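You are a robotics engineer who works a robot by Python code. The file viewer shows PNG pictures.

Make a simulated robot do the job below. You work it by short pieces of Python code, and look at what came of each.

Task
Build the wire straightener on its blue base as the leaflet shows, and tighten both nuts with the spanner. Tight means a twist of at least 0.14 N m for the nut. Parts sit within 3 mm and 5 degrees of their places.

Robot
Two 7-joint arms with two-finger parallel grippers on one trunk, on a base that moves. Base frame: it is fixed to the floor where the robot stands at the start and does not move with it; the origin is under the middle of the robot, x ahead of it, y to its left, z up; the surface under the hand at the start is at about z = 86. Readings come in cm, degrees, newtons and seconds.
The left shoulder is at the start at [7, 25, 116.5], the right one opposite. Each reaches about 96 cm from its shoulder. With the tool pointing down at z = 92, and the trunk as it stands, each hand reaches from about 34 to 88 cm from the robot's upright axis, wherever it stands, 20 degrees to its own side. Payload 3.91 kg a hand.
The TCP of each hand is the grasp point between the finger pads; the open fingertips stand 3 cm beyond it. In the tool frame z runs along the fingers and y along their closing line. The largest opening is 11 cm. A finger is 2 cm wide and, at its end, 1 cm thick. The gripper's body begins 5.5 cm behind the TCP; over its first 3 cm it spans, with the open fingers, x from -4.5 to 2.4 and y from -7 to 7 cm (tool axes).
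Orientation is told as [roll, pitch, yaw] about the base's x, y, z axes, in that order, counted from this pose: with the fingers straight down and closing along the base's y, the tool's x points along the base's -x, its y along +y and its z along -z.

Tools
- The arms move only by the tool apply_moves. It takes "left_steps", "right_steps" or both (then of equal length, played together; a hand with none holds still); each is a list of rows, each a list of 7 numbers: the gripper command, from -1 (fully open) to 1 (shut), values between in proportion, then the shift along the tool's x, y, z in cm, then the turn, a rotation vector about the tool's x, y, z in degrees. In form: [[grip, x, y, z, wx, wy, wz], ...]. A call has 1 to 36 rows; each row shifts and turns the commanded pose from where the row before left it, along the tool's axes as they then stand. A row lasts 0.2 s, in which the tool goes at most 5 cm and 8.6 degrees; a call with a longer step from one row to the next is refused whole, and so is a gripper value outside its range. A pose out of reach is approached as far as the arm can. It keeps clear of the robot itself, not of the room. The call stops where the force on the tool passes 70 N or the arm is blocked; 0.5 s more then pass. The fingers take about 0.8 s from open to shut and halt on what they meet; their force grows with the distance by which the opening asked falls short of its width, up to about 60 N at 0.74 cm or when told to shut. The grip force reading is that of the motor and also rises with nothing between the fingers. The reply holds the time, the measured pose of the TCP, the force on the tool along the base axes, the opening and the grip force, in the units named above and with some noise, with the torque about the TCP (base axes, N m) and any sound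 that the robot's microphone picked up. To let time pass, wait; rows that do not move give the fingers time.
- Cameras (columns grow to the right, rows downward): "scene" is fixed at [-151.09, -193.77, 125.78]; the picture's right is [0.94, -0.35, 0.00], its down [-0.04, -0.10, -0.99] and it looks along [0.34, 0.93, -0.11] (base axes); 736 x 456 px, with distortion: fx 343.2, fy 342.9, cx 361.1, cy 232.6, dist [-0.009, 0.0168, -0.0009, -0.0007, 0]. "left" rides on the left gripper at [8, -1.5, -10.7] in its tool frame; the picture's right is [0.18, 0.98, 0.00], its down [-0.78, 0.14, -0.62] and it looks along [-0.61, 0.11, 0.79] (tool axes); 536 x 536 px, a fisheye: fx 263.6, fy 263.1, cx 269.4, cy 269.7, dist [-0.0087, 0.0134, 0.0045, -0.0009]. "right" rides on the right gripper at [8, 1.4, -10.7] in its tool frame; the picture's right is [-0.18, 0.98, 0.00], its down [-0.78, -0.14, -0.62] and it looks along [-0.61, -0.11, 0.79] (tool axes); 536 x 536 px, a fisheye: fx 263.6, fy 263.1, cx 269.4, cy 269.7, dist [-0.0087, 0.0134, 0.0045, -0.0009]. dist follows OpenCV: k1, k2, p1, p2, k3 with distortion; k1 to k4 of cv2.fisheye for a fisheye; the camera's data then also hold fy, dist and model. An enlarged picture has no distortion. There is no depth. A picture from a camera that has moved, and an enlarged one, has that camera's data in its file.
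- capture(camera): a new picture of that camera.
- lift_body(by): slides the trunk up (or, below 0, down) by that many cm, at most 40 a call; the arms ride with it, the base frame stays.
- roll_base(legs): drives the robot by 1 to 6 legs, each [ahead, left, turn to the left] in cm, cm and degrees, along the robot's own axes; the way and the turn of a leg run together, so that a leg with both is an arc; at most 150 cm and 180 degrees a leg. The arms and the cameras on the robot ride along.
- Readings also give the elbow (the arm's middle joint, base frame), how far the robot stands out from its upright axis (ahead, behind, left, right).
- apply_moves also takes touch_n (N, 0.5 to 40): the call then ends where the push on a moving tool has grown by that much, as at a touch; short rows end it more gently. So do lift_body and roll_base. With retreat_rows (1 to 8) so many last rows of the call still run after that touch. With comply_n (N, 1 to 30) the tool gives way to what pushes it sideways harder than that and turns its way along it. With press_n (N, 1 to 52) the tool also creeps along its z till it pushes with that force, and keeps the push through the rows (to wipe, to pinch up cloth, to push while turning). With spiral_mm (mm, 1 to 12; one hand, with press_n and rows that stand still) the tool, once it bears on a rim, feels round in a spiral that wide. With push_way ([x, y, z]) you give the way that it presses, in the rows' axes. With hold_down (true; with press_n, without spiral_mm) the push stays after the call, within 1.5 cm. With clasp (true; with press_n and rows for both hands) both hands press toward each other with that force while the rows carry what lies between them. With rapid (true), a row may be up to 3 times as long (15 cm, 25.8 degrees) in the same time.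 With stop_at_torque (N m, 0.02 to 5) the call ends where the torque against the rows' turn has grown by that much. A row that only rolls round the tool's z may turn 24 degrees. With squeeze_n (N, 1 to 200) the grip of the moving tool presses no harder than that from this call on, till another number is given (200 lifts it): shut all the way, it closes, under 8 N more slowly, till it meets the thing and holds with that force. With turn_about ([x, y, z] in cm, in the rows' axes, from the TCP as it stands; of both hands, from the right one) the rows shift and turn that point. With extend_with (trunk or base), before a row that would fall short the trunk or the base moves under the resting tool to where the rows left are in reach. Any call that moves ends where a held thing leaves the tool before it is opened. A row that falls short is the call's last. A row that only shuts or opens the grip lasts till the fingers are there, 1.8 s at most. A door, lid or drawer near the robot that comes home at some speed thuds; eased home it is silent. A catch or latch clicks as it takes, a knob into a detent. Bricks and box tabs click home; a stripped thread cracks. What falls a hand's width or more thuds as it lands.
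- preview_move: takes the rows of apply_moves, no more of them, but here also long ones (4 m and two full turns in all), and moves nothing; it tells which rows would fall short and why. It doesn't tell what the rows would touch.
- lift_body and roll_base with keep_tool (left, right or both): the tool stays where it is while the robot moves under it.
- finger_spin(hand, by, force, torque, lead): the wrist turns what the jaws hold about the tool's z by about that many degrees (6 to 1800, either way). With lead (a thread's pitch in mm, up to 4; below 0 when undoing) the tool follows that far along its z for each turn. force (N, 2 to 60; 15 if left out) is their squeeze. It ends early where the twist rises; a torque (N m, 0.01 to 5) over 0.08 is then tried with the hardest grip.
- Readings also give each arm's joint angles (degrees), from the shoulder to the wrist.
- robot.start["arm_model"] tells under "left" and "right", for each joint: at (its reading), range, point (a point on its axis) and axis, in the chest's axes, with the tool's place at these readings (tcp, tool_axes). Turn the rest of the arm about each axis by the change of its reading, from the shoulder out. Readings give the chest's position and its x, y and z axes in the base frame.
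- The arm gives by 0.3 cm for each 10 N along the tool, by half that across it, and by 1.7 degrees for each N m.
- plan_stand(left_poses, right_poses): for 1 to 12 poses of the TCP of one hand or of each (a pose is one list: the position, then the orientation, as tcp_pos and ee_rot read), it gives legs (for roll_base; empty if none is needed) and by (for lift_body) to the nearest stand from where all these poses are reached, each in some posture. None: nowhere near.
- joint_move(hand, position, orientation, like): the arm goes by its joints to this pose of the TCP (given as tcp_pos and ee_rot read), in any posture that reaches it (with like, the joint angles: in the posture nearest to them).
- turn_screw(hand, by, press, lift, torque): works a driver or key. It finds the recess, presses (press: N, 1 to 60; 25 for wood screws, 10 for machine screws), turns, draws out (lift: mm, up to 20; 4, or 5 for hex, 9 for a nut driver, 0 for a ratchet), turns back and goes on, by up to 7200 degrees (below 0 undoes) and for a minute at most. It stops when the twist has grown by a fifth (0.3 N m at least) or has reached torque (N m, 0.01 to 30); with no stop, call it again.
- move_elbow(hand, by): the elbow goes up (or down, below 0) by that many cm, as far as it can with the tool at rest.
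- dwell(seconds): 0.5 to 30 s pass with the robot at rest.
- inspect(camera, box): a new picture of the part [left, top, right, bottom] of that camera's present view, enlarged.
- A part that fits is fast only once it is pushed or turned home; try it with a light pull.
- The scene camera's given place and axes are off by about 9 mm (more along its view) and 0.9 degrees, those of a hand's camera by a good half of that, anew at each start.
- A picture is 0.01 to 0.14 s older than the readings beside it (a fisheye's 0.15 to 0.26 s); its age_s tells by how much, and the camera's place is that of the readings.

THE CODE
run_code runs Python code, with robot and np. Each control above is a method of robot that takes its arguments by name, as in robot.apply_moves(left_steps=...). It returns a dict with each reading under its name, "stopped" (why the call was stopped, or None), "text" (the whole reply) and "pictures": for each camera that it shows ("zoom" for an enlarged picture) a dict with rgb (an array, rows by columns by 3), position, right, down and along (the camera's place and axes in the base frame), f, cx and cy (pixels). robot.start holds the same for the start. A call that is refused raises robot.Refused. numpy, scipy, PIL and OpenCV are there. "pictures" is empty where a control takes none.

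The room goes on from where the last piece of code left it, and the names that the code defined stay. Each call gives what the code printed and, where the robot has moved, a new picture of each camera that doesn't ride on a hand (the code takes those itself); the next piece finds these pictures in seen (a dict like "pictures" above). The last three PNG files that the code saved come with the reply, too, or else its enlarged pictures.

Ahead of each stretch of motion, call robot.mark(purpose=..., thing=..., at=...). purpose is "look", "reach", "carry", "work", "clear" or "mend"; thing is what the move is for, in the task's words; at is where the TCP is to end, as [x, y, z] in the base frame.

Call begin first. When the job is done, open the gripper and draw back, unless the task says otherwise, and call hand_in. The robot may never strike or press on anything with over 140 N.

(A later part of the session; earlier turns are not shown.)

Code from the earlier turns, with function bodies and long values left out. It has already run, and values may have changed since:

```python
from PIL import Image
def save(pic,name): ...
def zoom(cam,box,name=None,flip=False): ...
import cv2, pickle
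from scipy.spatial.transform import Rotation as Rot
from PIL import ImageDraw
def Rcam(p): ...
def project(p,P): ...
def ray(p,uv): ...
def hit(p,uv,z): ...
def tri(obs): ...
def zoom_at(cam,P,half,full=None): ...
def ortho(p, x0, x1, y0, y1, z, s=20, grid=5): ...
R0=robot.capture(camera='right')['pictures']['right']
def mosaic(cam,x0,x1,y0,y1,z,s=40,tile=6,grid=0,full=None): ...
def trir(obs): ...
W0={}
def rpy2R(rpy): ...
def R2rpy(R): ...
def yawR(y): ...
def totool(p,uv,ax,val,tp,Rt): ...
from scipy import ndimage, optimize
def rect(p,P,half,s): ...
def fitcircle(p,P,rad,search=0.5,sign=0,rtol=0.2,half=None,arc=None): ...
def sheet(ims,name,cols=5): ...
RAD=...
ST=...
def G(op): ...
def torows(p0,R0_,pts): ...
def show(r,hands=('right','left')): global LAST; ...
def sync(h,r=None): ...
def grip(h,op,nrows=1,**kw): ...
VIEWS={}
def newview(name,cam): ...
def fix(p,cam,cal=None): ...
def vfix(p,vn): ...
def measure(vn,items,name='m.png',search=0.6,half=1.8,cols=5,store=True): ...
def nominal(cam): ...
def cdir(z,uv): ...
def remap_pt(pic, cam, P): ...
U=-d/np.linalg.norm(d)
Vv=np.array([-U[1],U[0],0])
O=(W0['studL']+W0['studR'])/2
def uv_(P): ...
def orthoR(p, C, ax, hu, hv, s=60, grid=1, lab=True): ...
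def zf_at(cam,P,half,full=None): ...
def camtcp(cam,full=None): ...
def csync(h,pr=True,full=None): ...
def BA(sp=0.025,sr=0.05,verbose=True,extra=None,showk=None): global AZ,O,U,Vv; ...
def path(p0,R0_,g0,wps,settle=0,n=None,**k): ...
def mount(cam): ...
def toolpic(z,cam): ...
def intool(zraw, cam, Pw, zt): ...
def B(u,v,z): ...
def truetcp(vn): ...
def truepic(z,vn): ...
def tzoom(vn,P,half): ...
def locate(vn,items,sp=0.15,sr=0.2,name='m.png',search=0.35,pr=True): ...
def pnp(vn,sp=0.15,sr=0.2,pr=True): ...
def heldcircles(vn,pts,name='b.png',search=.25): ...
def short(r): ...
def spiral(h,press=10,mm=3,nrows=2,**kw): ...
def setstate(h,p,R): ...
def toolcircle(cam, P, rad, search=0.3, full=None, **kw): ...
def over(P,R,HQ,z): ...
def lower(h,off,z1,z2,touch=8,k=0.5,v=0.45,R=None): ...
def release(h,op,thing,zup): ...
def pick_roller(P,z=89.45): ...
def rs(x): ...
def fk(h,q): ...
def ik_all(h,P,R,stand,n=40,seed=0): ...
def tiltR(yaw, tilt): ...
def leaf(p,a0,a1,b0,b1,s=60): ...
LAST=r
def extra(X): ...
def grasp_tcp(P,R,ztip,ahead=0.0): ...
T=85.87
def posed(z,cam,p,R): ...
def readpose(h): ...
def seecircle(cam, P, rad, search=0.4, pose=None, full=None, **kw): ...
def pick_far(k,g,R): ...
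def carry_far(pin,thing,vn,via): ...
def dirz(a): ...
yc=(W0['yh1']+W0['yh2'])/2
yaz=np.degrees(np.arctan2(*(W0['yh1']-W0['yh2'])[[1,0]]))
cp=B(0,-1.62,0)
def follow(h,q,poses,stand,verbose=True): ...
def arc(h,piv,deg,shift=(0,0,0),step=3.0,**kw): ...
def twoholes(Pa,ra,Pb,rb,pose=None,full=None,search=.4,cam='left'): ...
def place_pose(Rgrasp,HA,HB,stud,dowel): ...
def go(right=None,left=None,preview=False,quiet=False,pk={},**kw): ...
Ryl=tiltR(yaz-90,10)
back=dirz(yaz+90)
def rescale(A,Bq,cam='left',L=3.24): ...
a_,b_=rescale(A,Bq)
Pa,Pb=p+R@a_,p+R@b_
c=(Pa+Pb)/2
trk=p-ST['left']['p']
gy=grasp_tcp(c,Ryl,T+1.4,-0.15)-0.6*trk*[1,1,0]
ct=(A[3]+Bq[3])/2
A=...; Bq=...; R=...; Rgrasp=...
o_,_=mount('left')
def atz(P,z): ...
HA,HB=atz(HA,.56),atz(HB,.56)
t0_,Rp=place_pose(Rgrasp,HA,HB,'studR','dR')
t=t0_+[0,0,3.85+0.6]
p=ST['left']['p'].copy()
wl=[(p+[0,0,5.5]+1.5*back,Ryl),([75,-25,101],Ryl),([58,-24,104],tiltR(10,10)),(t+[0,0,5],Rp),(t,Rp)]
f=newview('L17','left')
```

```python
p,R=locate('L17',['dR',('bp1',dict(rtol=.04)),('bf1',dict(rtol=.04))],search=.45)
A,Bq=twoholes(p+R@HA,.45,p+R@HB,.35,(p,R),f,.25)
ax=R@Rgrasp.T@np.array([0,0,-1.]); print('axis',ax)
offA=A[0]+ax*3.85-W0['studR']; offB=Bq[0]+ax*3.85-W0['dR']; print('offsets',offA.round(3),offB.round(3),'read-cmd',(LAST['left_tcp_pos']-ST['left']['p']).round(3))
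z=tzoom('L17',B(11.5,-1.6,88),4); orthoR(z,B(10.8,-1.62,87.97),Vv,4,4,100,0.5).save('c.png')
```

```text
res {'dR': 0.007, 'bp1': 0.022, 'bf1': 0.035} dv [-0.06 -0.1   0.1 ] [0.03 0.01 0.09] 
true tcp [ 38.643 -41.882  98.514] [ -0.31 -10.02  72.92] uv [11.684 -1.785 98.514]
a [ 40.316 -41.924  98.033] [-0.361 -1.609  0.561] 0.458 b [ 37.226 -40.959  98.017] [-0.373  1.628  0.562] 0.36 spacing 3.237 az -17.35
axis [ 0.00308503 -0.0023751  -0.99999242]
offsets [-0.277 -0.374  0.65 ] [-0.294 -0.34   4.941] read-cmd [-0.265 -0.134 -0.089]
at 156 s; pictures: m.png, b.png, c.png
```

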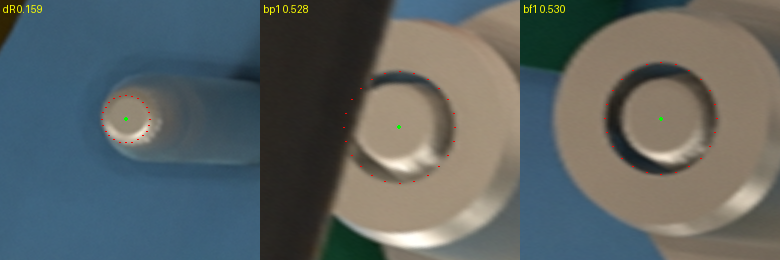

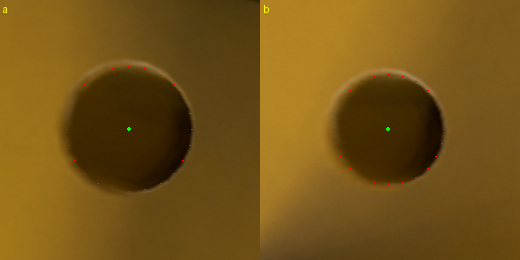

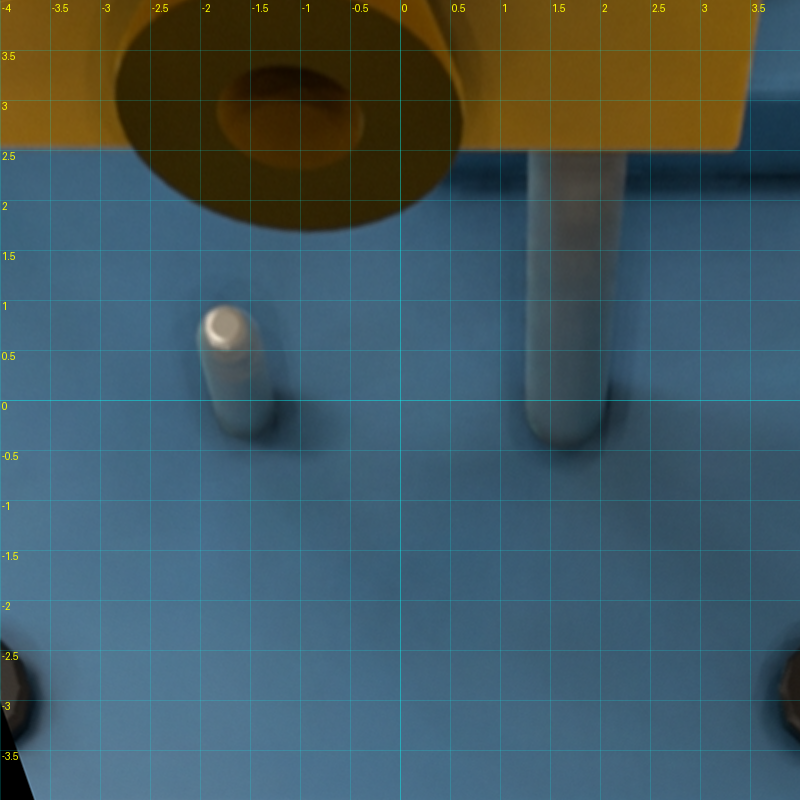

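```python
VIEWS['L17']['obs']={}
def aim(h,off,z1,R=None,k=0.6):
    rd=np.array(LAST[h+'_tcp_pos']); want=rd-np.array(off); trk=rd-ST[h]['p']
    q=ST[h]['p']-(np.array(off)-k*trk); q[2]=z1
    go(**{h:[(q,ST[h]['R'] if R is None else R)]},pk=dict(v=0.25,ease=0,settle=1))
    e=np.array(LAST[h+'_tcp_pos'])-want; e[2]=0; print('left over',e.round(3)); return e
e=aim('left',(offA+offB)/2,ST['left']['p'][2]-0.3,R=Rot.from_euler('z',0.25,degrees=True).as_matrix()@ST['left']['R'])
```

```text
stopped: None t 156.7
left pos [39.05, -41.33, 98.08] rot [-0.4, -10.0, 73.3] F [0.8, 0.1, -1.8] T [-0.03, -0.01, -0.01] open 5.59 gf 38.1 
   q [77.0, 11.3, -99.1, 86.5, -99.7, 87.4, 17.2] elbow [56.18, -12.93, 125.1] cmd [ 39.06 -41.25  98.17] [ -0.1 -10.1  73.6]
left over [ 0.095 -0.027  0.   ]
at 157 s; pictures: scene
```

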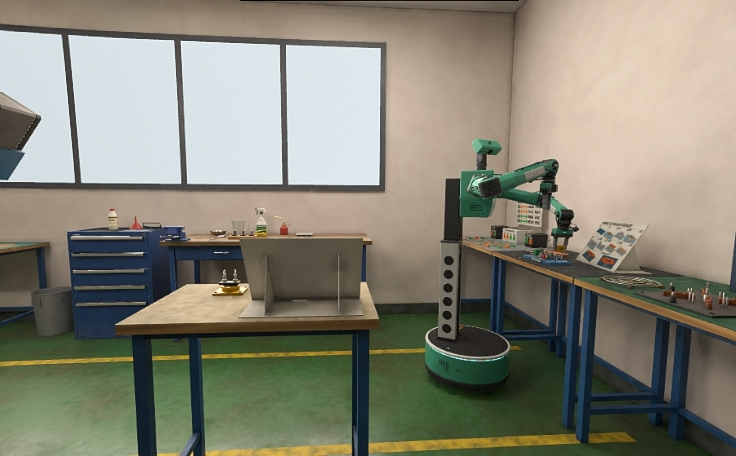

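```python
z0=ST['left']['p'][2]
r=lower('left',e,z0-0.25,91.95,touch=14,k=0.6,v=0.5)
f=newview('L18','left'); save(f,'a.png')
```

```text
stopped: None t 159.7
left pos [38.92, -41.2, 92.18] rot [-0.1, -10.1, 73.3] F [1.5, 0.4, 4.7] T [0.09, 0.09, -0.03] open 5.59 gf 37.7 
   q [72.5, 9.8, -101.8, 81.6, -103.1, 83.0, 15.3] elbow [55.16, -13.3, 121.76] cmd [ 38.96 -41.27  91.95] [ -0.1 -10.1  73.6]
at 160 s; pictures: scene, a.png
```

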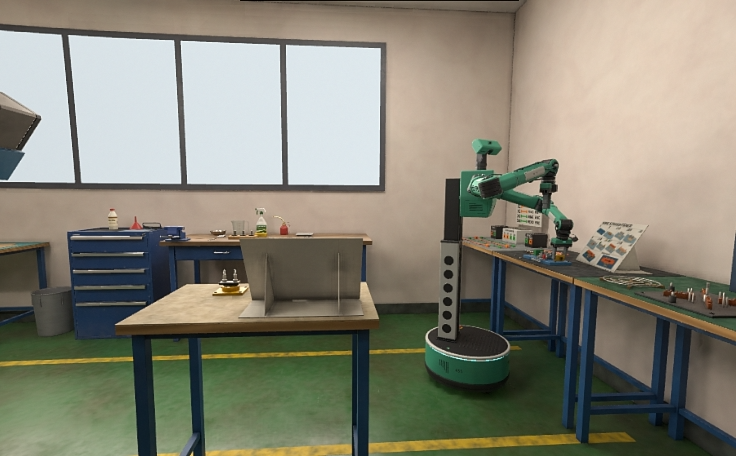

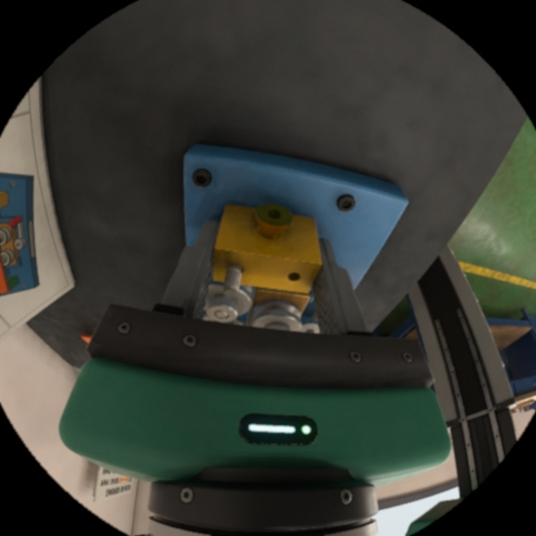

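```python
release('left',6.3,'yellow guide',100)
p=ST['left']['p'].copy()
ch=W0['cover hole']; o2,P2=remap_pt(R0,'right',[78-253/25,11-780/25,88]); W0['ch2']=o2+(P2-o2)*(ch[2]-o2[2])/(P2[2]-o2[2]); RAD['ch2']=.45
d=ch-W0['ch2']; caz=np.degrees(np.arctan2(d[1],d[0])); print(ch,W0['ch2'],np.linalg.norm(d),caz)
cc=(ch+W0['ch2'])/2+1.62*dirz(caz-90); Rc_=yawR(caz); gcv=np.array([cc[0],cc[1],ch[2]-0.5+3]); print(gcv)
wl=[(p+[0,0,8.5],ST['left']['R'],G(6.3)),([58,-20,102],yawR(82),G(7.2)),(gcv+[0,0,10],Rc_,G(7.2)),(gcv+[0,0,6.5],Rc_,G(7.2))]
go(left=wl+[(gcv,Rc_),(gcv+[0,0,9],Rc_),([56,-19,102],yawR(-10)),([cp[0],cp[1],101],yawR(-107)),([cp[0],cp[1],94.5],yawR(-107))],preview=True)
robot.mark(purpose='reach',thing='orange cover',at=[float(x) for x in gcv])
go(left=wl,pk=dict(v=4.0,w=8,blend=3,ease=3,settle=2))
f=newview('L19','left'); save(f,'a.png')
A,Bq=twoholes(W0['ch2'],.45,ch,.45,full=f,search=.5)
```

```text
stopped: None t 160.5
left pos [38.83, -41.28, 92.18] rot [-0.4, -9.8, 73.3] F [-0.2, 0.1, 0.9] T [0.0, -0.03, 0.01] open 6.3 gf 0.1 
   q [72.5, 9.9, -101.9, 82.0, -103.4, 83.0, 15.8] elbow [55.18, -13.19, 122.15] cmd [ 38.93 -41.22  92.16] [ -0.1 -10.1  73.6]
[68.73603269  0.50948206 87.46739367] [ 67.43381691 -21.1473794   87.46739367] 21.695976911075796 86.5589777322851
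[ 69.70200412 -10.4161828   89.96739367]
48 rows; every row is in reach
stopped: None t 165.3
left pos [69.79, -10.54, 96.32] rot [-0.1, 0.4, 86.2] F [-0.5, 0.3, -1.0] T [0.0, 0.02, -0.02] open 7.18 gf 0.1 
   q [75.4, 67.2, -100.4, 100.9, -100.8, 67.2, -10.7] elbow [63.46, 23.3, 129.95] cmd [ 69.7  -10.42  96.47] [ 0.   0.  86.6]
a [ 67.477 -21.088  87.467] [10.616  1.625  8.924] 0.425 b [68.667  0.474 87.467] [-10.977   1.866   8.773] 0.469 spacing 21.595 az -93.16
at 165 s; pictures: scene, a.png, b.png
```

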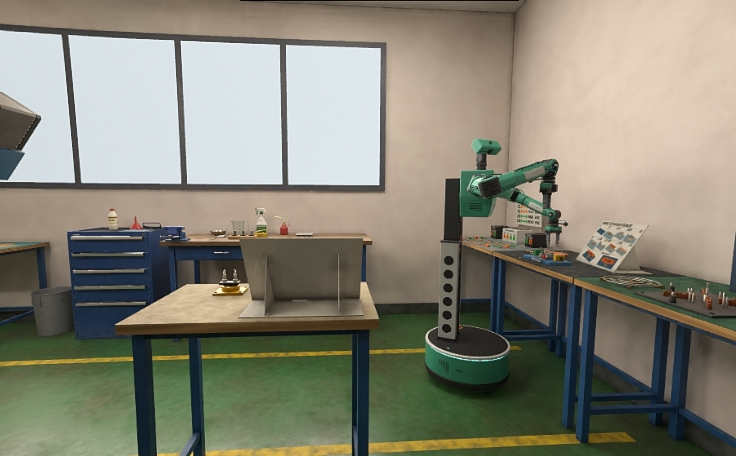

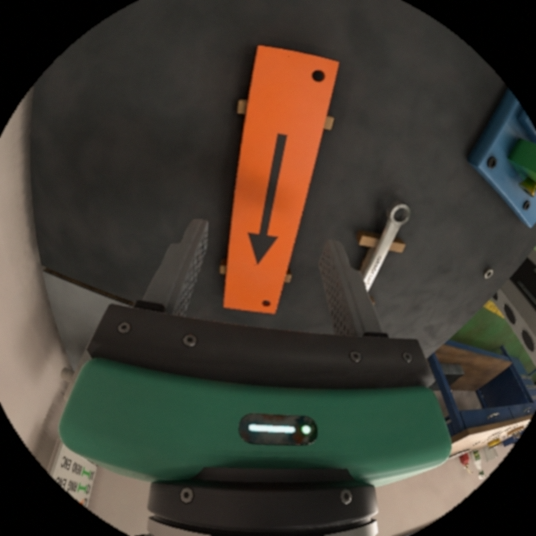

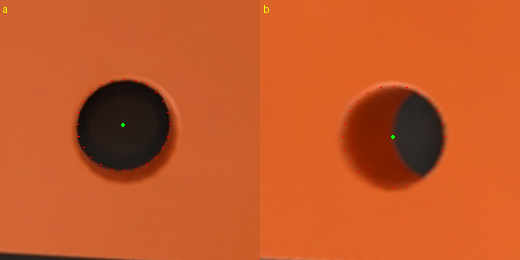

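```python
p,R=readpose('left'); trk=p-ST['left']['p']
d=Bq[0]-A[0]; caz=np.degrees(np.arctan2(d[1],d[0]))-0.05; cc=(A[0]+Bq[0])/2+1.62*dirz(caz-90)
gcv=np.array([cc[0],cc[1],89.95])-0.4*trk; Rc_=yawR(caz+0.1); print(gcv,caz)
Pa=A[0].copy()
zsp=posed(zoom_at('left',[58.7,-6,87.6],6,posed(f,'left',p,R)),'left',p,R)
go(left=[(gcv+[0,0,3],Rc_),(gcv,Rc_,G(6.8))],pk=dict(v=2.2,blend=1.5,settle=2))
Q,r_,I,Qt=seecircle('left',Pa,.45,.4,rtol=.1); print(Q.round(3),r_,Qt.round(3)); I.save('b.png')
save(robot.capture(camera='left')['pictures']['left'],'a.png')
zoom('scene',[545,240,575,258],'c.png')
```

```text
[ 69.65403825 -10.34843397  90.00895747] 86.79055052412824
stopped: None t 166.7
left pos [69.61, -10.56, 89.96] rot [0.1, 0.3, 86.8] F [0.5, 0.7, -0.4] T [-0.01, 0.01, -0.03] open 6.86 gf 0.1 
   q [69.3, 63.5, -101.6, 95.3, -103.3, 60.8, -10.4] elbow [63.65, 21.7, 127.32] cmd [ 69.65 -10.35  90.01] [ 0.   0.  86.9]
[ 67.28  -21.154  87.467] 0.47067358945150684 [10.694  1.73   2.552]
at 167 s; pictures: scene, b.png, a.png, c.png
```

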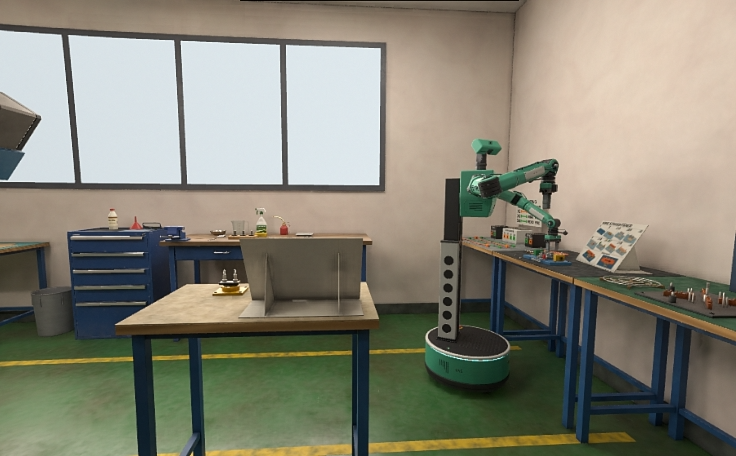

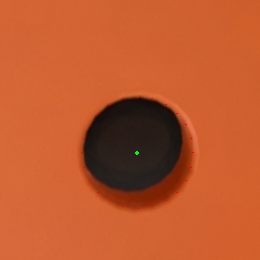

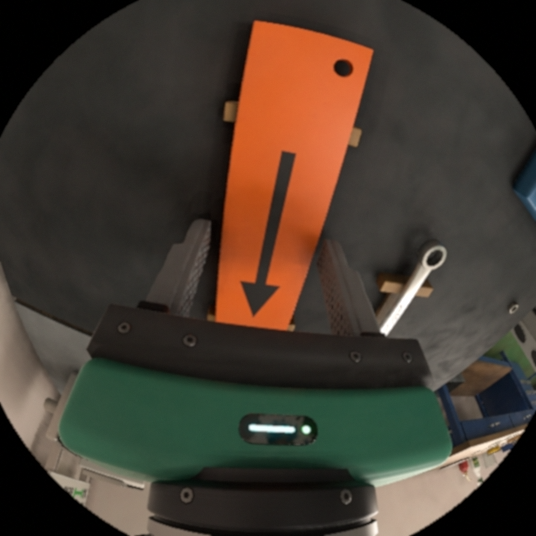

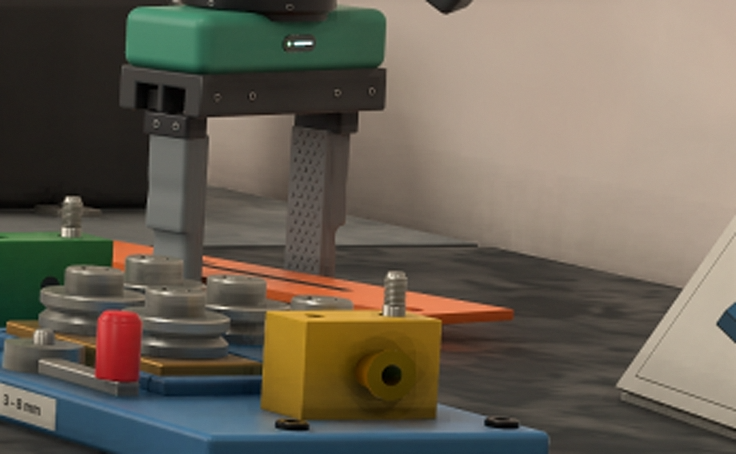

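```python
grip('left',None,squeeze_n=55)
def edge_y(z,x,y0,zt,sgn,w=0.5,hx=0.5):
    ys=y0+np.linspace(-w,w,101); xs=x+np.linspace(-hx,hx,21)
    P=np.stack(np.broadcast_arrays(xs[:,None],ys[None,:],zt),-1); uv=project(z,P).astype(np.float32)
    im=cv2.remap(z['rgb'],uv[...,0],uv[...,1],cv2.INTER_LINEAR).astype(float); s=(im[...,0]-im[...,2]).mean(0)
    lo,hi=sorted([s[:12].mean(),s[-12:].mean()]); fr=np.clip((s-lo)/(hi-lo),0,1).mean()
    return y0+sgn*(2*fr-1)*w
def cover_pose(full,zt=2.52):
    tp_=toolpic(full,'left'); rows=[]
    for x in(11.3,8.5,5.5,2.8,-4.0,-5.5):
        z=toolpic(zoom_at('left',[x,0,zt],3.6,tp_),'left'); a=edge_y(z,x,2.8,zt,1); b=edge_y(z,x,-2.8,zt,-1); rows.append((x,a,b))
    rows=np.array(rows); o,_=mount('left'); w=rows[:,1]-rows[:,2]; print(np.c_[rows,w].round(3).tolist())
    return rows
f=newview('L20','left'); rows0=cover_pose(f)
Q,r_,I=toolcircle('left',[10.7,1.62,2.55],.47,.25,f,rtol=.04); print(Q,r_); I.save('b.png'); save(f,'a.png')
```

```text
stopped: None t 167.7
left pos [69.59, -10.56, 89.98] rot [0.1, 0.3, 86.7] F [-0.4, 0.0, 0.2] T [-0.02, -0.06, 0.02] open 5.5 gf 60.2 
   q [69.3, 63.5, -101.5, 95.3, -103.3, 60.9, -10.3] elbow [63.65, 21.7, 127.32] cmd [ 69.65 -10.35  90.01] [ 0.   0.  86.9]
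[[11.3, 2.787, -2.81, 5.597], [8.5, 2.792, -2.809, 5.601], [5.5, 2.798, -2.81, 5.609], [2.8, 2.812, -2.803, 5.615], [-4.0, 2.823, -2.803, 5.626], [-5.5, 2.838, -2.809, 5.647]]
[10.71441368  1.60770564  2.55      ] 0.4689752577659033
at 168 s; pictures: scene, b.png, a.png
```

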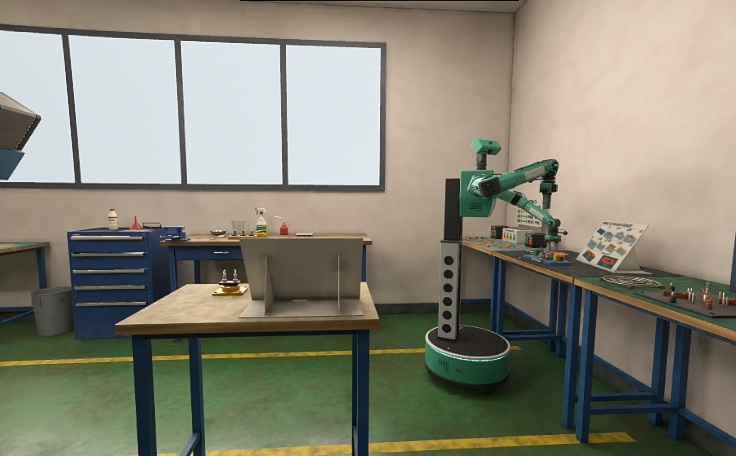

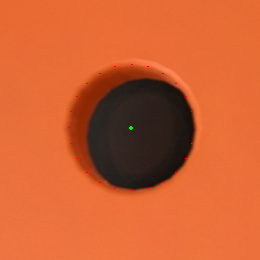

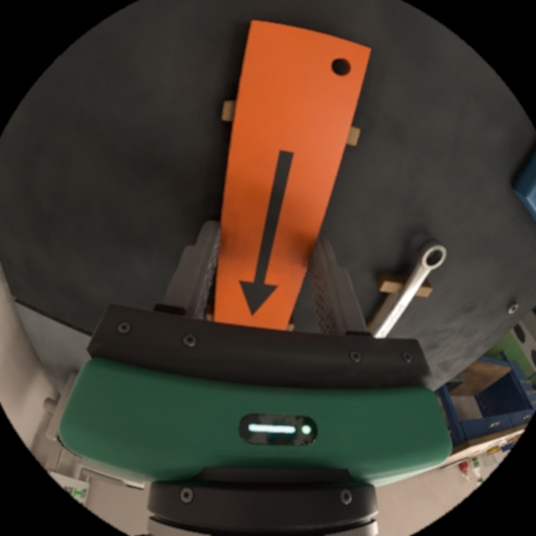

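```python
HA=np.array([10.71,1.61,2.54]); HB=np.array([-10.89,1.63,2.42]); Rgrasp=readpose('left')[1]
t0_,Rp=place_pose(Rgrasp,HA,HB,'studL','studR'); t=t0_+[0,0,1.05]; print(t,R2rpy(Rp),(t+Rp@HB-W0['studR']))
p=ST['left']['p'].copy()
wl=[(p+[0,0,9],Rc_),([62,-15,102],yawR(40)),([54,-21,103],yawR(-25)),(t+[0,0,5],Rp),(t,Rp)]
robot.mark(purpose='carry',thing='orange cover',at=[float(t[0]),float(t[1]),94.8])
go(left=wl,pk=dict(v=3.5,w=7.5,blend=2.5,ease=3,settle=2))
f=newview('L21','left'); save(f,'a.png'); rows1=cover_pose(f)
Q,r_,I=toolcircle('left',[10.7,1.62,2.55],.47,.25,f,rtol=.04); print(Q,r_); I.save('b.png')
```

```text
[ 42.20429566 -30.66346626  97.06832565] [ 1.00000000e-01  3.00000000e-01 -1.06885016e+02] [0.00388801 0.01285133 1.0616683 ]
stopped: None t 175.6
left pos [42.33, -30.78, 97.23] rot [0.1, -0.2, -107.2] F [-0.1, 0.5, -1.4] T [0.01, -0.03, -0.02] open 5.5 gf 59.7 
   q [81.0, 29.7, -107.8, 109.3, -105.7, 71.9, -157.1] elbow [62.99, -2.35, 128.38] cmd [ 42.2  -30.66  97.07] [ 1.000e-01  3.000e-01 -1.069e+02]
[[11.3, 2.764, -2.817, 5.581], [8.5, 2.77, -2.822, 5.592], [5.5, 2.783, -2.807, 5.591], [2.8, 2.797, -2.801, 5.598], [-4.0, 2.813, -2.816, 5.629], [-5.5, 2.799, -2.814, 5.612]]
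[10.7167985  1.5957415  2.55     ] 0.4625200732394573
at 176 s; pictures: scene, a.png, b.png
```

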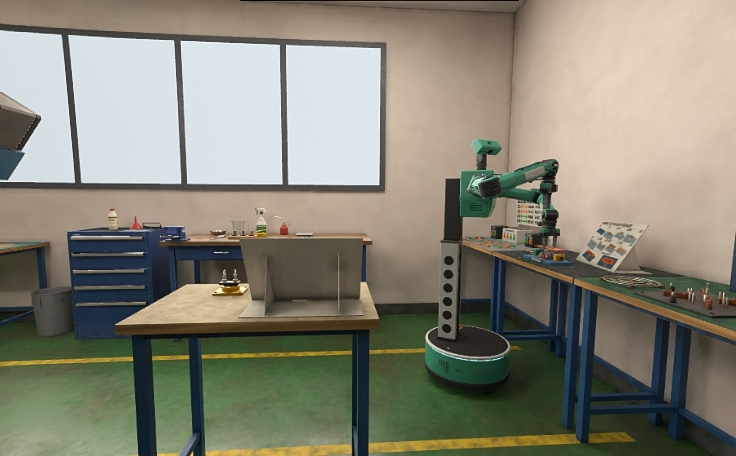

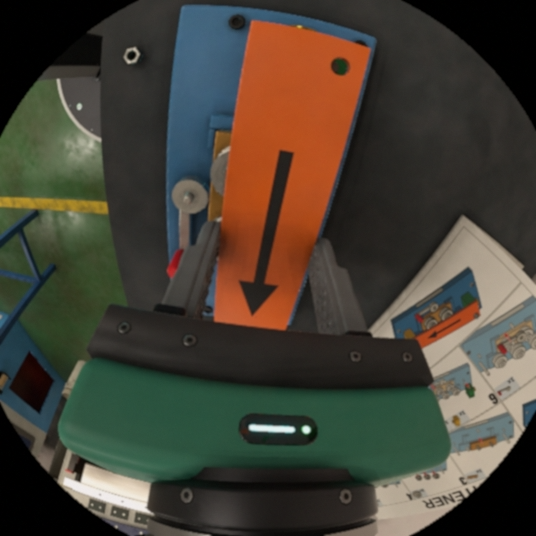

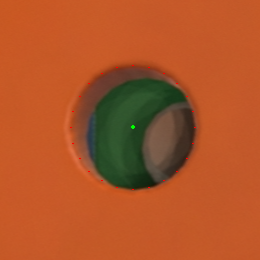

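```python
p,R=locate('L21',['nutB',('cam',dict(rad=.285,rtol=.05))],search=.4)
z=tzoom('L21',W0['studL'],1.5); orthoR(z,W0['studL'],U,1.2,1.2,250,0.2).save('b.png')
def edge_v(vn,u,v0,zz,w=0.4):
    z=tzoom(vn,B(u,v0,zz),1.5); vs=v0+np.linspace(-w,w,81); us=u+np.linspace(-.6,.6,21)
    P=O+us[:,None,None]*U+vs[None,:,None]*Vv+[0,0,zz]; uv=project(z,P).astype(np.float32)
    im=cv2.remap(z['rgb'],uv[...,0],uv[...,1],cv2.INTER_LINEAR).astype(float); s=ndimage.gaussian_filter1d((im[...,2]-im[...,0]).mean(0),2)
    g=np.abs(np.gradient(s)); i=g[5:-5].argmax()+5; a=slice(i-5,i+6); return (vs[a]*g[a]).sum()/g[a].sum(),s.round(0)[::8]
for u in(-13,-9,-5,0,3): print(u,edge_v('L21',u,-10.1,87.9))
offA=p+R@HA-W0['studL']; offB=p+R@HB-W0['studR']; print(offA.round(3),offB.round(3),'read-cmd',(LAST['left_tcp_pos']-ST['left']['p']).round(3))
```

```text
res {'nutB': 0.005, 'cam': 0.006} dv [ 0.01 -0.02  0.13] [-0.03 -0.   -0.09] 
true tcp [ 42.295 -30.724  97.292] [ 1.400e-01 -1.000e-01 -1.072e+02] uv [-5.3000e-02 -1.5200e+00  9.7292e+01]
-13 (np.float64(-10.012242632027476), array([-3., -3., -3., -3., -3., -3., 27., 71., 65., 60., 59.]))
-9 (np.float64(-10.00637246932932), array([-1., -1., -1., -1., -1., -1., 21., 72., 65., 57., 56.]))
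-5 (np.float64(-10.007127630970155), array([-1., -1., -1., -1., -1., -1., 21., 71., 59., 58., 57.]))
0 (np.float64(-10.009382972606021), array([-2., -1., -1., -1., -0., -1., 21., 62., 49., 51., 51.]))
3 (np.float64(-10.01116656566547), array([-2., -2., -1., -1., -1., -1., 24., 66., 57., 57., 56.]))
[ 0.14  -0.104  1.199] [ 0.032 -0.056  1.362] read-cmd [ 0.126 -0.117  0.162]
at 176 s; pictures: m.png, b.png
```

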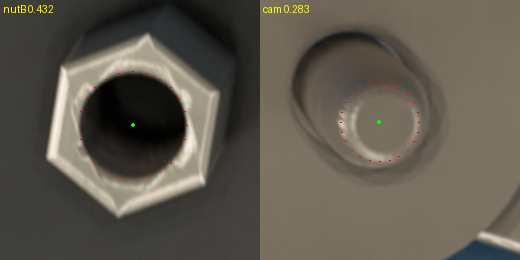

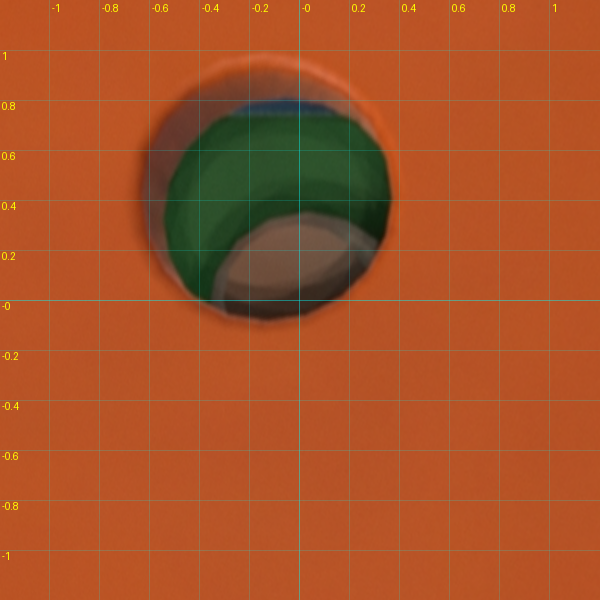

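```python
e=aim('left',(offA+offB)/2,ST['left']['p'][2]-0.35,R=Rot.from_euler('z',0.12,degrees=True).as_matrix()@ST['left']['R'])
f=newview('L22','left')
p,R=locate('L22',['nutB',('cam',dict(rad=.285,rtol=.05))],search=.4)
print([round(edge_v('L22',u,-10.1,87.9)[0],3) for u in(-12,-5,3)])
z=tzoom('L22',W0['studL'],1.5); orthoR(z,W0['studL'],U,1.2,1.2,250,0.2).save('b.png')
offA=p+R@HA-W0['studL']; offB=p+R@HB-W0['studR']; print(offA.round(3),offB.round(3),'read-cmd',(LAST['left_tcp_pos']-ST['left']['p']).round(3))
```

```text
stopped: None t 176.4
left pos [42.13, -30.68, 96.78] rot [0.1, 0.0, -107.1] F [0.0, 0.7, -2.1] T [-0.01, -0.03, -0.03] open 5.5 gf 60.5 
   q [80.6, 29.6, -107.9, 109.1, -106.1, 71.6, -157.0] elbow [63.02, -2.56, 128.11] cmd [ 42.19 -30.65  96.72] [ 1.000e-01  3.000e-01 -1.068e+02]
left over [-0.114  0.02   0.   ]
res {'nutB': 0.001, 'cam': 0.002} dv [-0.07  0.01  0.04] [-0.01  0.04 -0.04] 
true tcp [ 42.243 -30.639  96.824] [ 5.0000e-02 -1.6000e-01 -1.0724e+02] uv [-0.119 -1.594 96.824]
[np.float64(-10.001), np.float64(-10.004), np.float64(-10.02)]
[ 0.092 -0.024  0.718] [-0.033  0.029  0.904] read-cmd [-0.064 -0.026  0.062]
at 176 s; pictures: scene, m.png, b.png
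```

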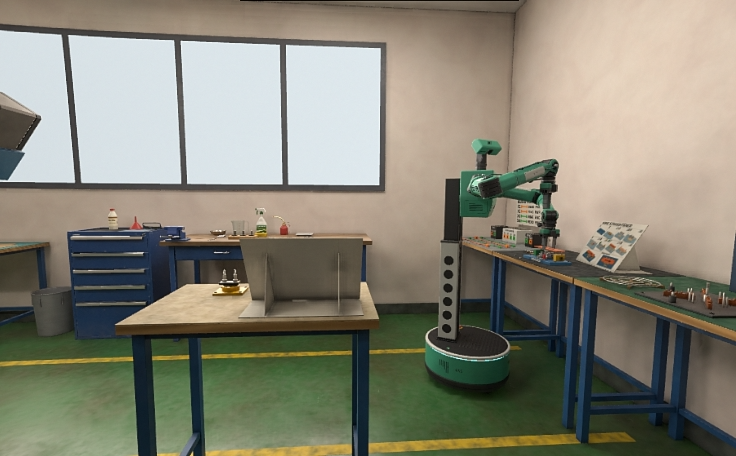

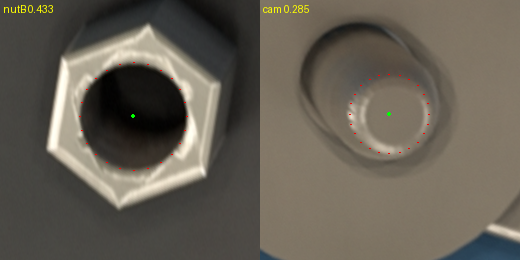

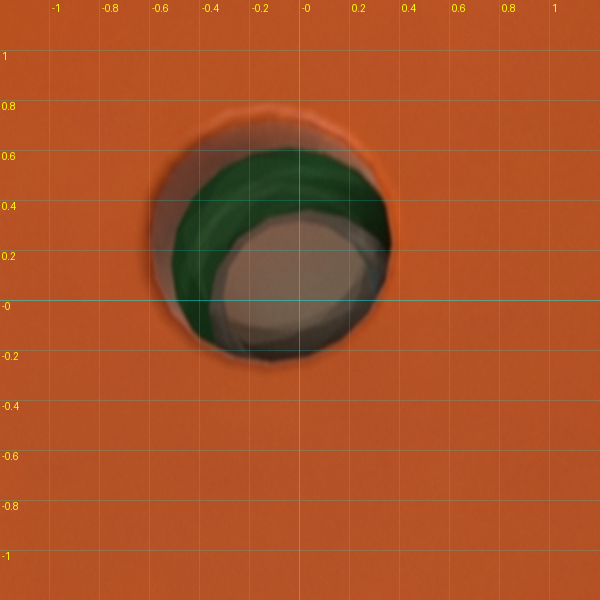

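```python
z0=ST['left']['p'][2]
r=lower('left',(offA+offB)/2,z0-0.25,94.55,touch=8,k=0.4,v=0.3,R=Rot.from_euler('z',0.22,degrees=True).as_matrix()@ST['left']['R'])
f=newview('L23','left'); save(f,'a.png'); rows1=cover_pose(f)
zoom('scene',[528,238,572,266],'c.png')
```

```text
stopped: None t 178.5
left pos [42.2, -30.63, 94.69] rot [0.2, 0.1, -107.0] F [-0.7, 1.7, 1.9] T [-0.02, -0.08, 0.04] open 5.5 gf 60.1 
   q [78.9, 29.0, -108.9, 107.4, -107.8, 70.5, -157.1] elbow [62.69, -2.56, 127.0] cmd [ 42.14 -30.67  94.55] [ 1.000e-01  3.000e-01 -1.065e+02]
[[11.3, 2.792, -2.824, 5.617], [8.5, 2.804, -2.826, 5.63], [5.5, 2.789, -2.805, 5.594], [2.8, 2.817, -2.82, 5.638], [-4.0, 2.813, -2.815, 5.628], [-5.5, 2.848, -2.821, 5.669]]
at 179 s; pictures: scene, a.png, c.png
```

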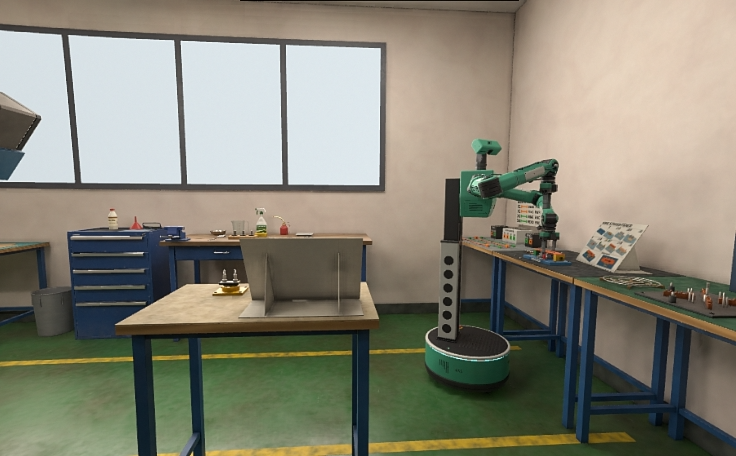

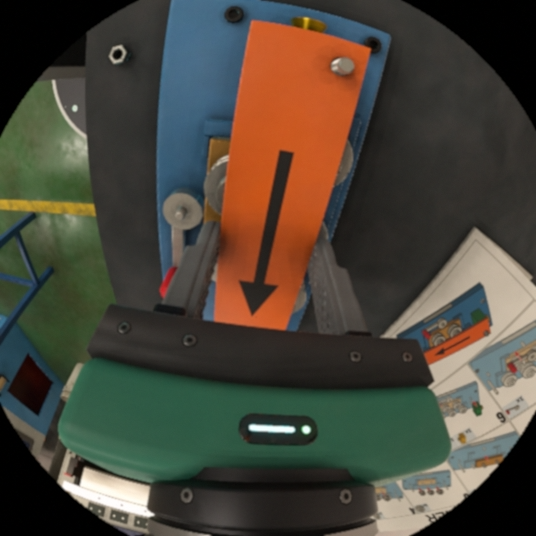

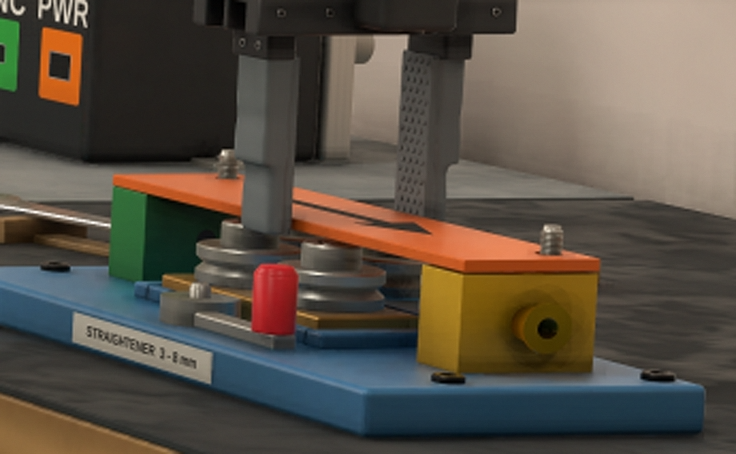

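```python
release('left',6.3,'orange cover',100)
p=ST['left']['p'].copy(); nb=W0['nutB']; Rn=yawR(-9.6); gn=np.array([nb[0],nb[1],89.1])
wl=[(p+[0,0,5],ST['left']['R'],G(6.3)),([nb[0]+1,nb[1]-2,100],yawR(-30),G(2.6)),(gn+[0,0,7],Rn,G(2.6)),(gn+[0,0,3],Rn,G(2.6))]
sR=W0['studR']
go(left=wl+[(gn,Rn),(gn+[0,0,10],Rn),([sR[0],sR[1],100],yawR(80)),([sR[0],sR[1],96],yawR(80)),([sR[0],sR[1],96],yawR(0)),([sR[0],sR[1],96],yawR(-100))],preview=True)
robot.mark(purpose='reach',thing='first nut',at=[float(x) for x in gn])
go(left=wl,pk=dict(v=3.5,w=8,blend=2.5,ease=2,settle=2))
f=newview('L24','left'); save(f,'a.png')
Q,r_,I,Qt=seecircle('left',nb,.433,.5); print(Q.round(3),r_,Qt.round(3)); I.save('b.png')
```

```text
stopped: None t 179.9
left pos [42.1, -30.61, 94.82] rot [0.1, 0.2, -106.8] F [0.0, 0.1, -0.4] T [0.02, -0.04, 0.03] open 6.34 gf 0.0 
   q [79.0, 28.9, -108.8, 107.4, -107.6, 70.6, -157.0] elbow [62.6, -2.58, 127.06] cmd [ 42.14 -30.67  94.55] [ 1.000e-01  3.000e-01 -1.065e+02]
58 rows; every row is in reach
stopped: None t 183.8
left pos [33.56, -16.29, 91.93] rot [0.0, -0.1, -9.9] F [0.3, 0.7, -1.3] T [0.02, -0.02, -0.01] open 2.58 gf 0.1 
   q [61.2, 38.3, -105.7, 129.7, -129.7, 80.6, -45.1] elbow [62.18, 6.4, 118.34] cmd [ 33.37 -16.31  92.1 ] [ 0.   0.  -9.6]
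[ 33.509 -16.372  86.476] 0.431102485585835 [ 0.046 -0.089  5.454]
at 184 s; pictures: scene, a.png, b.png
```

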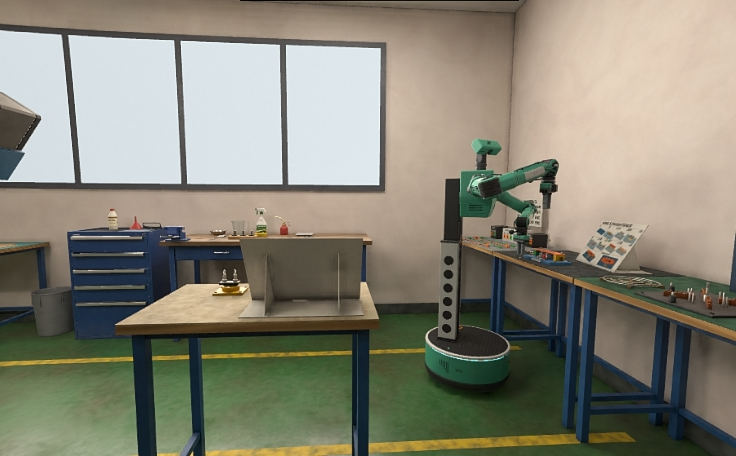

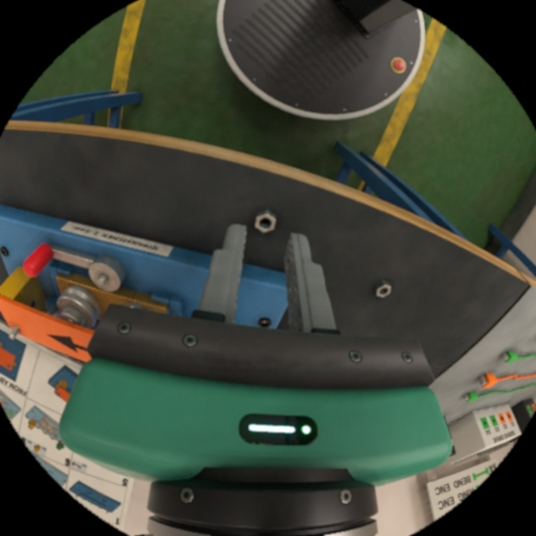

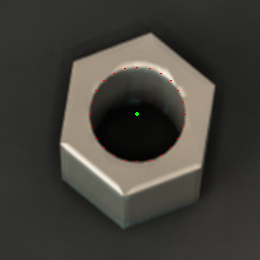

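```python
def pick_nut(Q,Rn):
    trk=np.array(LAST['left_tcp_pos'])-ST['left']['p']; g=np.array([Q[0],Q[1],89.05])-0.5*trk
    go(left=[(g,Rn,G(2.2))],pk=dict(v=1.3,settle=2))
    Q,r_,I,Qt=seecircle('left',Q,.433,.5); print(Q.round(3),r_,Qt.round(3)); I.save('b.png')
    return Q,Qt,r_
Q,Qt,r_=pick_nut(Q,Rn)
if np.hypot(*Qt[:2])<0.35 and abs(r_-.433)<.02 and 88.92<LAST['left_tcp_pos'][2]<89.2:
    grip('left',None,squeeze_n=25)
    HN,r_,I=toolcircle('left',[Qt[0],0,Qt[2]],.433,.3); print(HN,r_); I.save('b.png')
save(robot.capture(camera='left')['pictures']['left'],'a.png')
```

```text
stopped: None t 185.3
left pos [33.39, -16.59, 89.07] rot [-0.4, 0.1, -9.9] F [-0.7, -0.7, 0.0] T [-0.01, 0.02, -0.03] open 2.25 gf 0.0 
   q [58.9, 37.9, -106.9, 126.4, -132.4, 78.0, -46.3] elbow [61.54, 6.61, 117.08] cmd [ 33.41 -16.38  89.14] [ 0.   0.  -9.6]
[ 33.203 -16.538  86.476] 0.42851547691106384 [0.189 0.037 2.594]
stopped: None t 186.5
left pos [33.35, -16.54, 89.12] rot [-0.2, -0.3, -10.0] F [-1.0, 0.2, 2.3] T [0.01, 0.03, 0.01] open 1.2 gf 21.2 
   q [58.9, 37.7, -107.0, 126.5, -132.6, 78.4, -45.9] elbow [61.64, 6.53, 117.04] cmd [ 33.41 -16.38  89.14] [ 0.   0.  -9.6]
[ 0.2464008  -0.01761419  2.59387012] 0.4263583507591134
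at 187 s; pictures: scene, b.png, a.png
```

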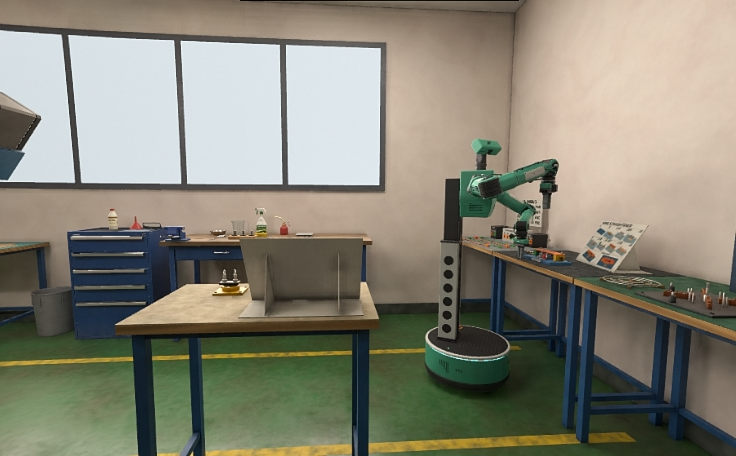

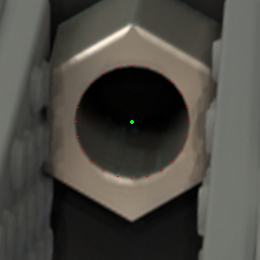

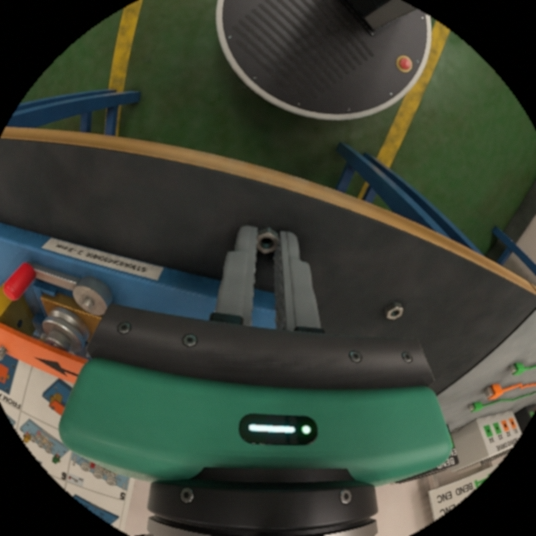

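```python
HN=atz(HN,2.66); print(HN); Rgn=readpose('left')[1]
Rs=yawR(80); t=sR-Rs@HN+[0,0,0.67+1.8]; p=ST['left']['p'].copy()
robot.mark(purpose='carry',thing='first nut',at=[float(t[0]),float(t[1]),96.5])
go(left=[(p+[0,0,10],Rn),([37,-31,102],yawR(40)),(t+[0,0,3.5],Rs),(t,Rs)],pk=dict(v=3.5,w=8,blend=2.5,ease=3,settle=2))
f=newview('L25','left'); save(f,'a.png')
p,R=locate('L25',['studR',('cam',dict(rad=.285,rtol=.05))],search=.5)
HN2,r_,I=toolcircle('left',HN,.433,.3,f); print(HN2,r_); I.save('b.png')
off=p+R@HN2-sR; print(off.round(3),'read-cmd',(LAST['left_tcp_pos']-ST['left']['p']).round(3))
z=tzoom('L25',sR-[0,0,.6],1.0)
cdir_=(z['position']-sR)*[1,1,0]; cdir_/=np.linalg.norm(cdir_); side=np.cross([0,0,1],cdir_)
aa=np.linspace(-.6,.6,300); zz=np.linspace(93.7,92.0,425); rr=np.sqrt(np.clip(.39**2-aa**2,0,None))
P=np.array([sR[0],sR[1],0])+aa[None,:,None]*side+rr[None,:,None]*cdir_+zz[:,None,None]*np.array([0,0,1.])
uv=project(z,P).astype(np.float32); I=Image.fromarray(cv2.remap(z['rgb'],uv[...,0],uv[...,1],cv2.INTER_CUBIC)).resize((600,850)); d=ImageDraw.Draw(I)
for q in np.arange(92.0,93.7,.1): d.text((2,(93.7-q)*500-5),'%.1f -'%q,fill=(255,255,255))
I.save('c.png')
```

```text
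[ 0.20487413 -0.01074156  2.66      ]
stopped: None t 190.8
left pos [40.44, -41.21, 98.65] rot [-0.1, 0.3, 79.7] F [-0.2, 0.2, -0.2] T [0.0, -0.01, 0.0] open 1.2 gf 21.2 
   q [65.2, 17.4, -83.2, 92.2, -114.0, 89.5, 19.7] elbow [57.22, -8.08, 118.63] cmd [ 40.63 -41.36  98.66] [ 0.  0. 80.]
res {'studR': 0.029, 'cam': 0.024} dv [-0.42 -0.05  0.06] [ 0.3   0.07 -2.69] 
true tcp [ 40.543 -41.517  98.892] [ 4.000e-02 -2.000e-02  7.694e+01] uv [ 1.0785e+01 -7.1000e-02  9.8892e+01]
[ 0.20471642 -0.00852007  2.66      ] 0.4328689871275138
[-0.101 -0.158  2.7  ] read-cmd [-0.19   0.146 -0.013]
at 191 s; pictures: scene, m.png, b.png, c.png
```

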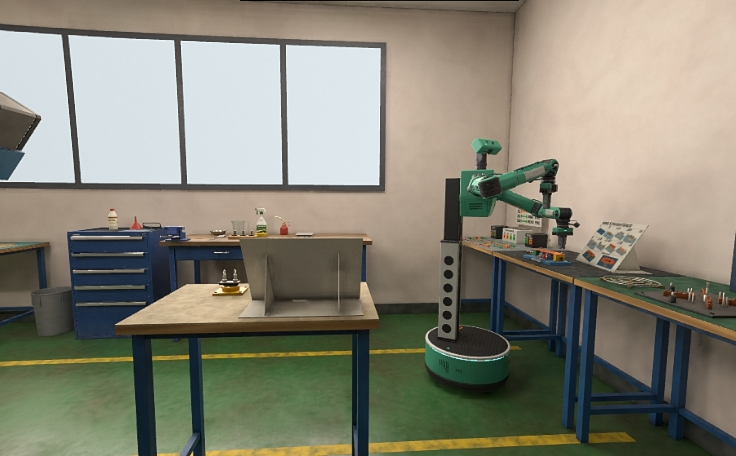

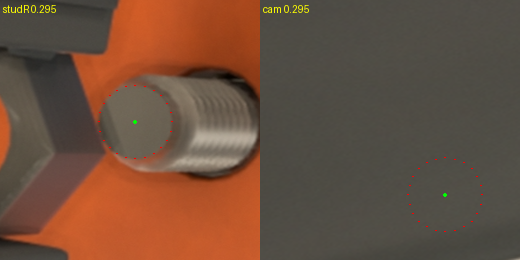

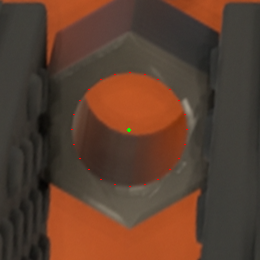

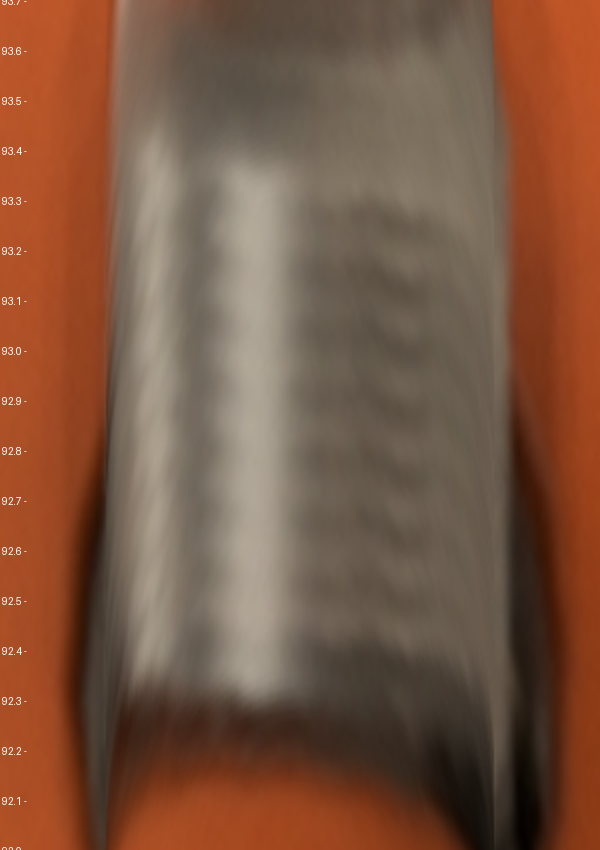

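```python
VIEWS['L25']['obs']={}
def stud_off(k,HN,f):
    out=[]
    for nm,pose in(('read',readpose('left')),('cam',camtcp('left',f))):
        Q,r_,I,Qt=seecircle('left',W0[k],.297,.45,pose,f,rtol=.04); o=pose[0]+pose[1]@HN-Q; print(nm,pose[0].round(2),o.round(3),round(r_,3)); out.append(o)
    I.save('m.png'); return np.mean(out,0)
off=stud_off('studR',HN2,f)
e=aim('left',off,ST['left']['p'][2]-1.45)
```

```text
read [ 40.44 -41.21  98.65] [-0.118 -0.036  2.459] 0.293
cam [ 40.57 -41.5   98.79] [-0.12  -0.114  2.601] 0.295
stopped: None t 192.4
left pos [40.54, -41.15, 97.32] rot [-0.1, 0.3, 79.7] F [0.1, 0.1, 0.1] T [-0.01, 0.02, 0.0] open 1.2 gf 20.7 
   q [64.3, 17.5, -83.9, 91.4, -114.9, 88.3, 19.3] elbow [56.86, -7.72, 117.97] cmd [ 40.63 -41.19  97.21] [ 0.  0. 80.]
left over [-0.019 -0.015  0.   ]
at 192 s; pictures: scene, m.png
```

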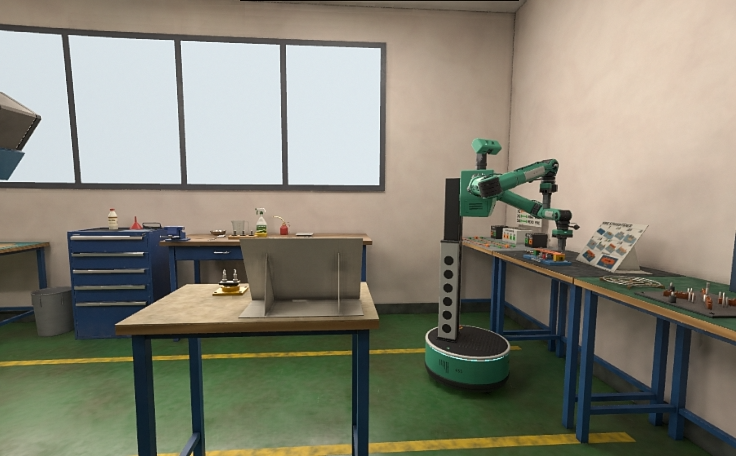

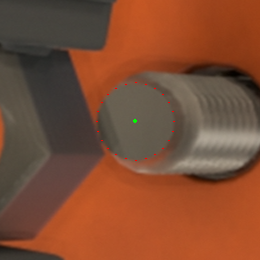

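```python
z0=ST['left']['p'][2]
r=lower('left',e,z0-0.15,96.1,touch=3,k=0.5,v=0.12)
f=newview('L26','left'); save(f,'a.png')
z=toolpic(zoom_at('left',HN,1.3,toolpic(f,'left')),'left'); Image.fromarray(z['rgb']).save('b.png')
HN3,r_,I=toolcircle('left',HN,.433,.3,f); print(HN3,r_)
zoom('scene',[552,244,572,258],'c.png')
```

```text
stopped: stopped in row 6 (left hand): the force on the tool changed by as much as was asked; the commanded pose now lies on the row's line, as far along as the tool got t 194.1
left pos [40.5, -41.15, 96.92] rot [-0.1, 0.3, 79.7] F [0.1, 0.5, -0.2] T [0.02, 0.0, 0.02] open 1.2 gf 21.4 
   q [64.0, 17.4, -84.1, 91.3, -115.2, 88.0, 19.3] elbow [57.13, -7.67, 117.93] cmd [ 40.61 -41.16  96.92] [ 0.  0. 80.]
[ 0.20216868 -0.00772963  2.66      ] 0.43291532466464006
at 194 s; pictures: scene, a.png, b.png, c.png
```

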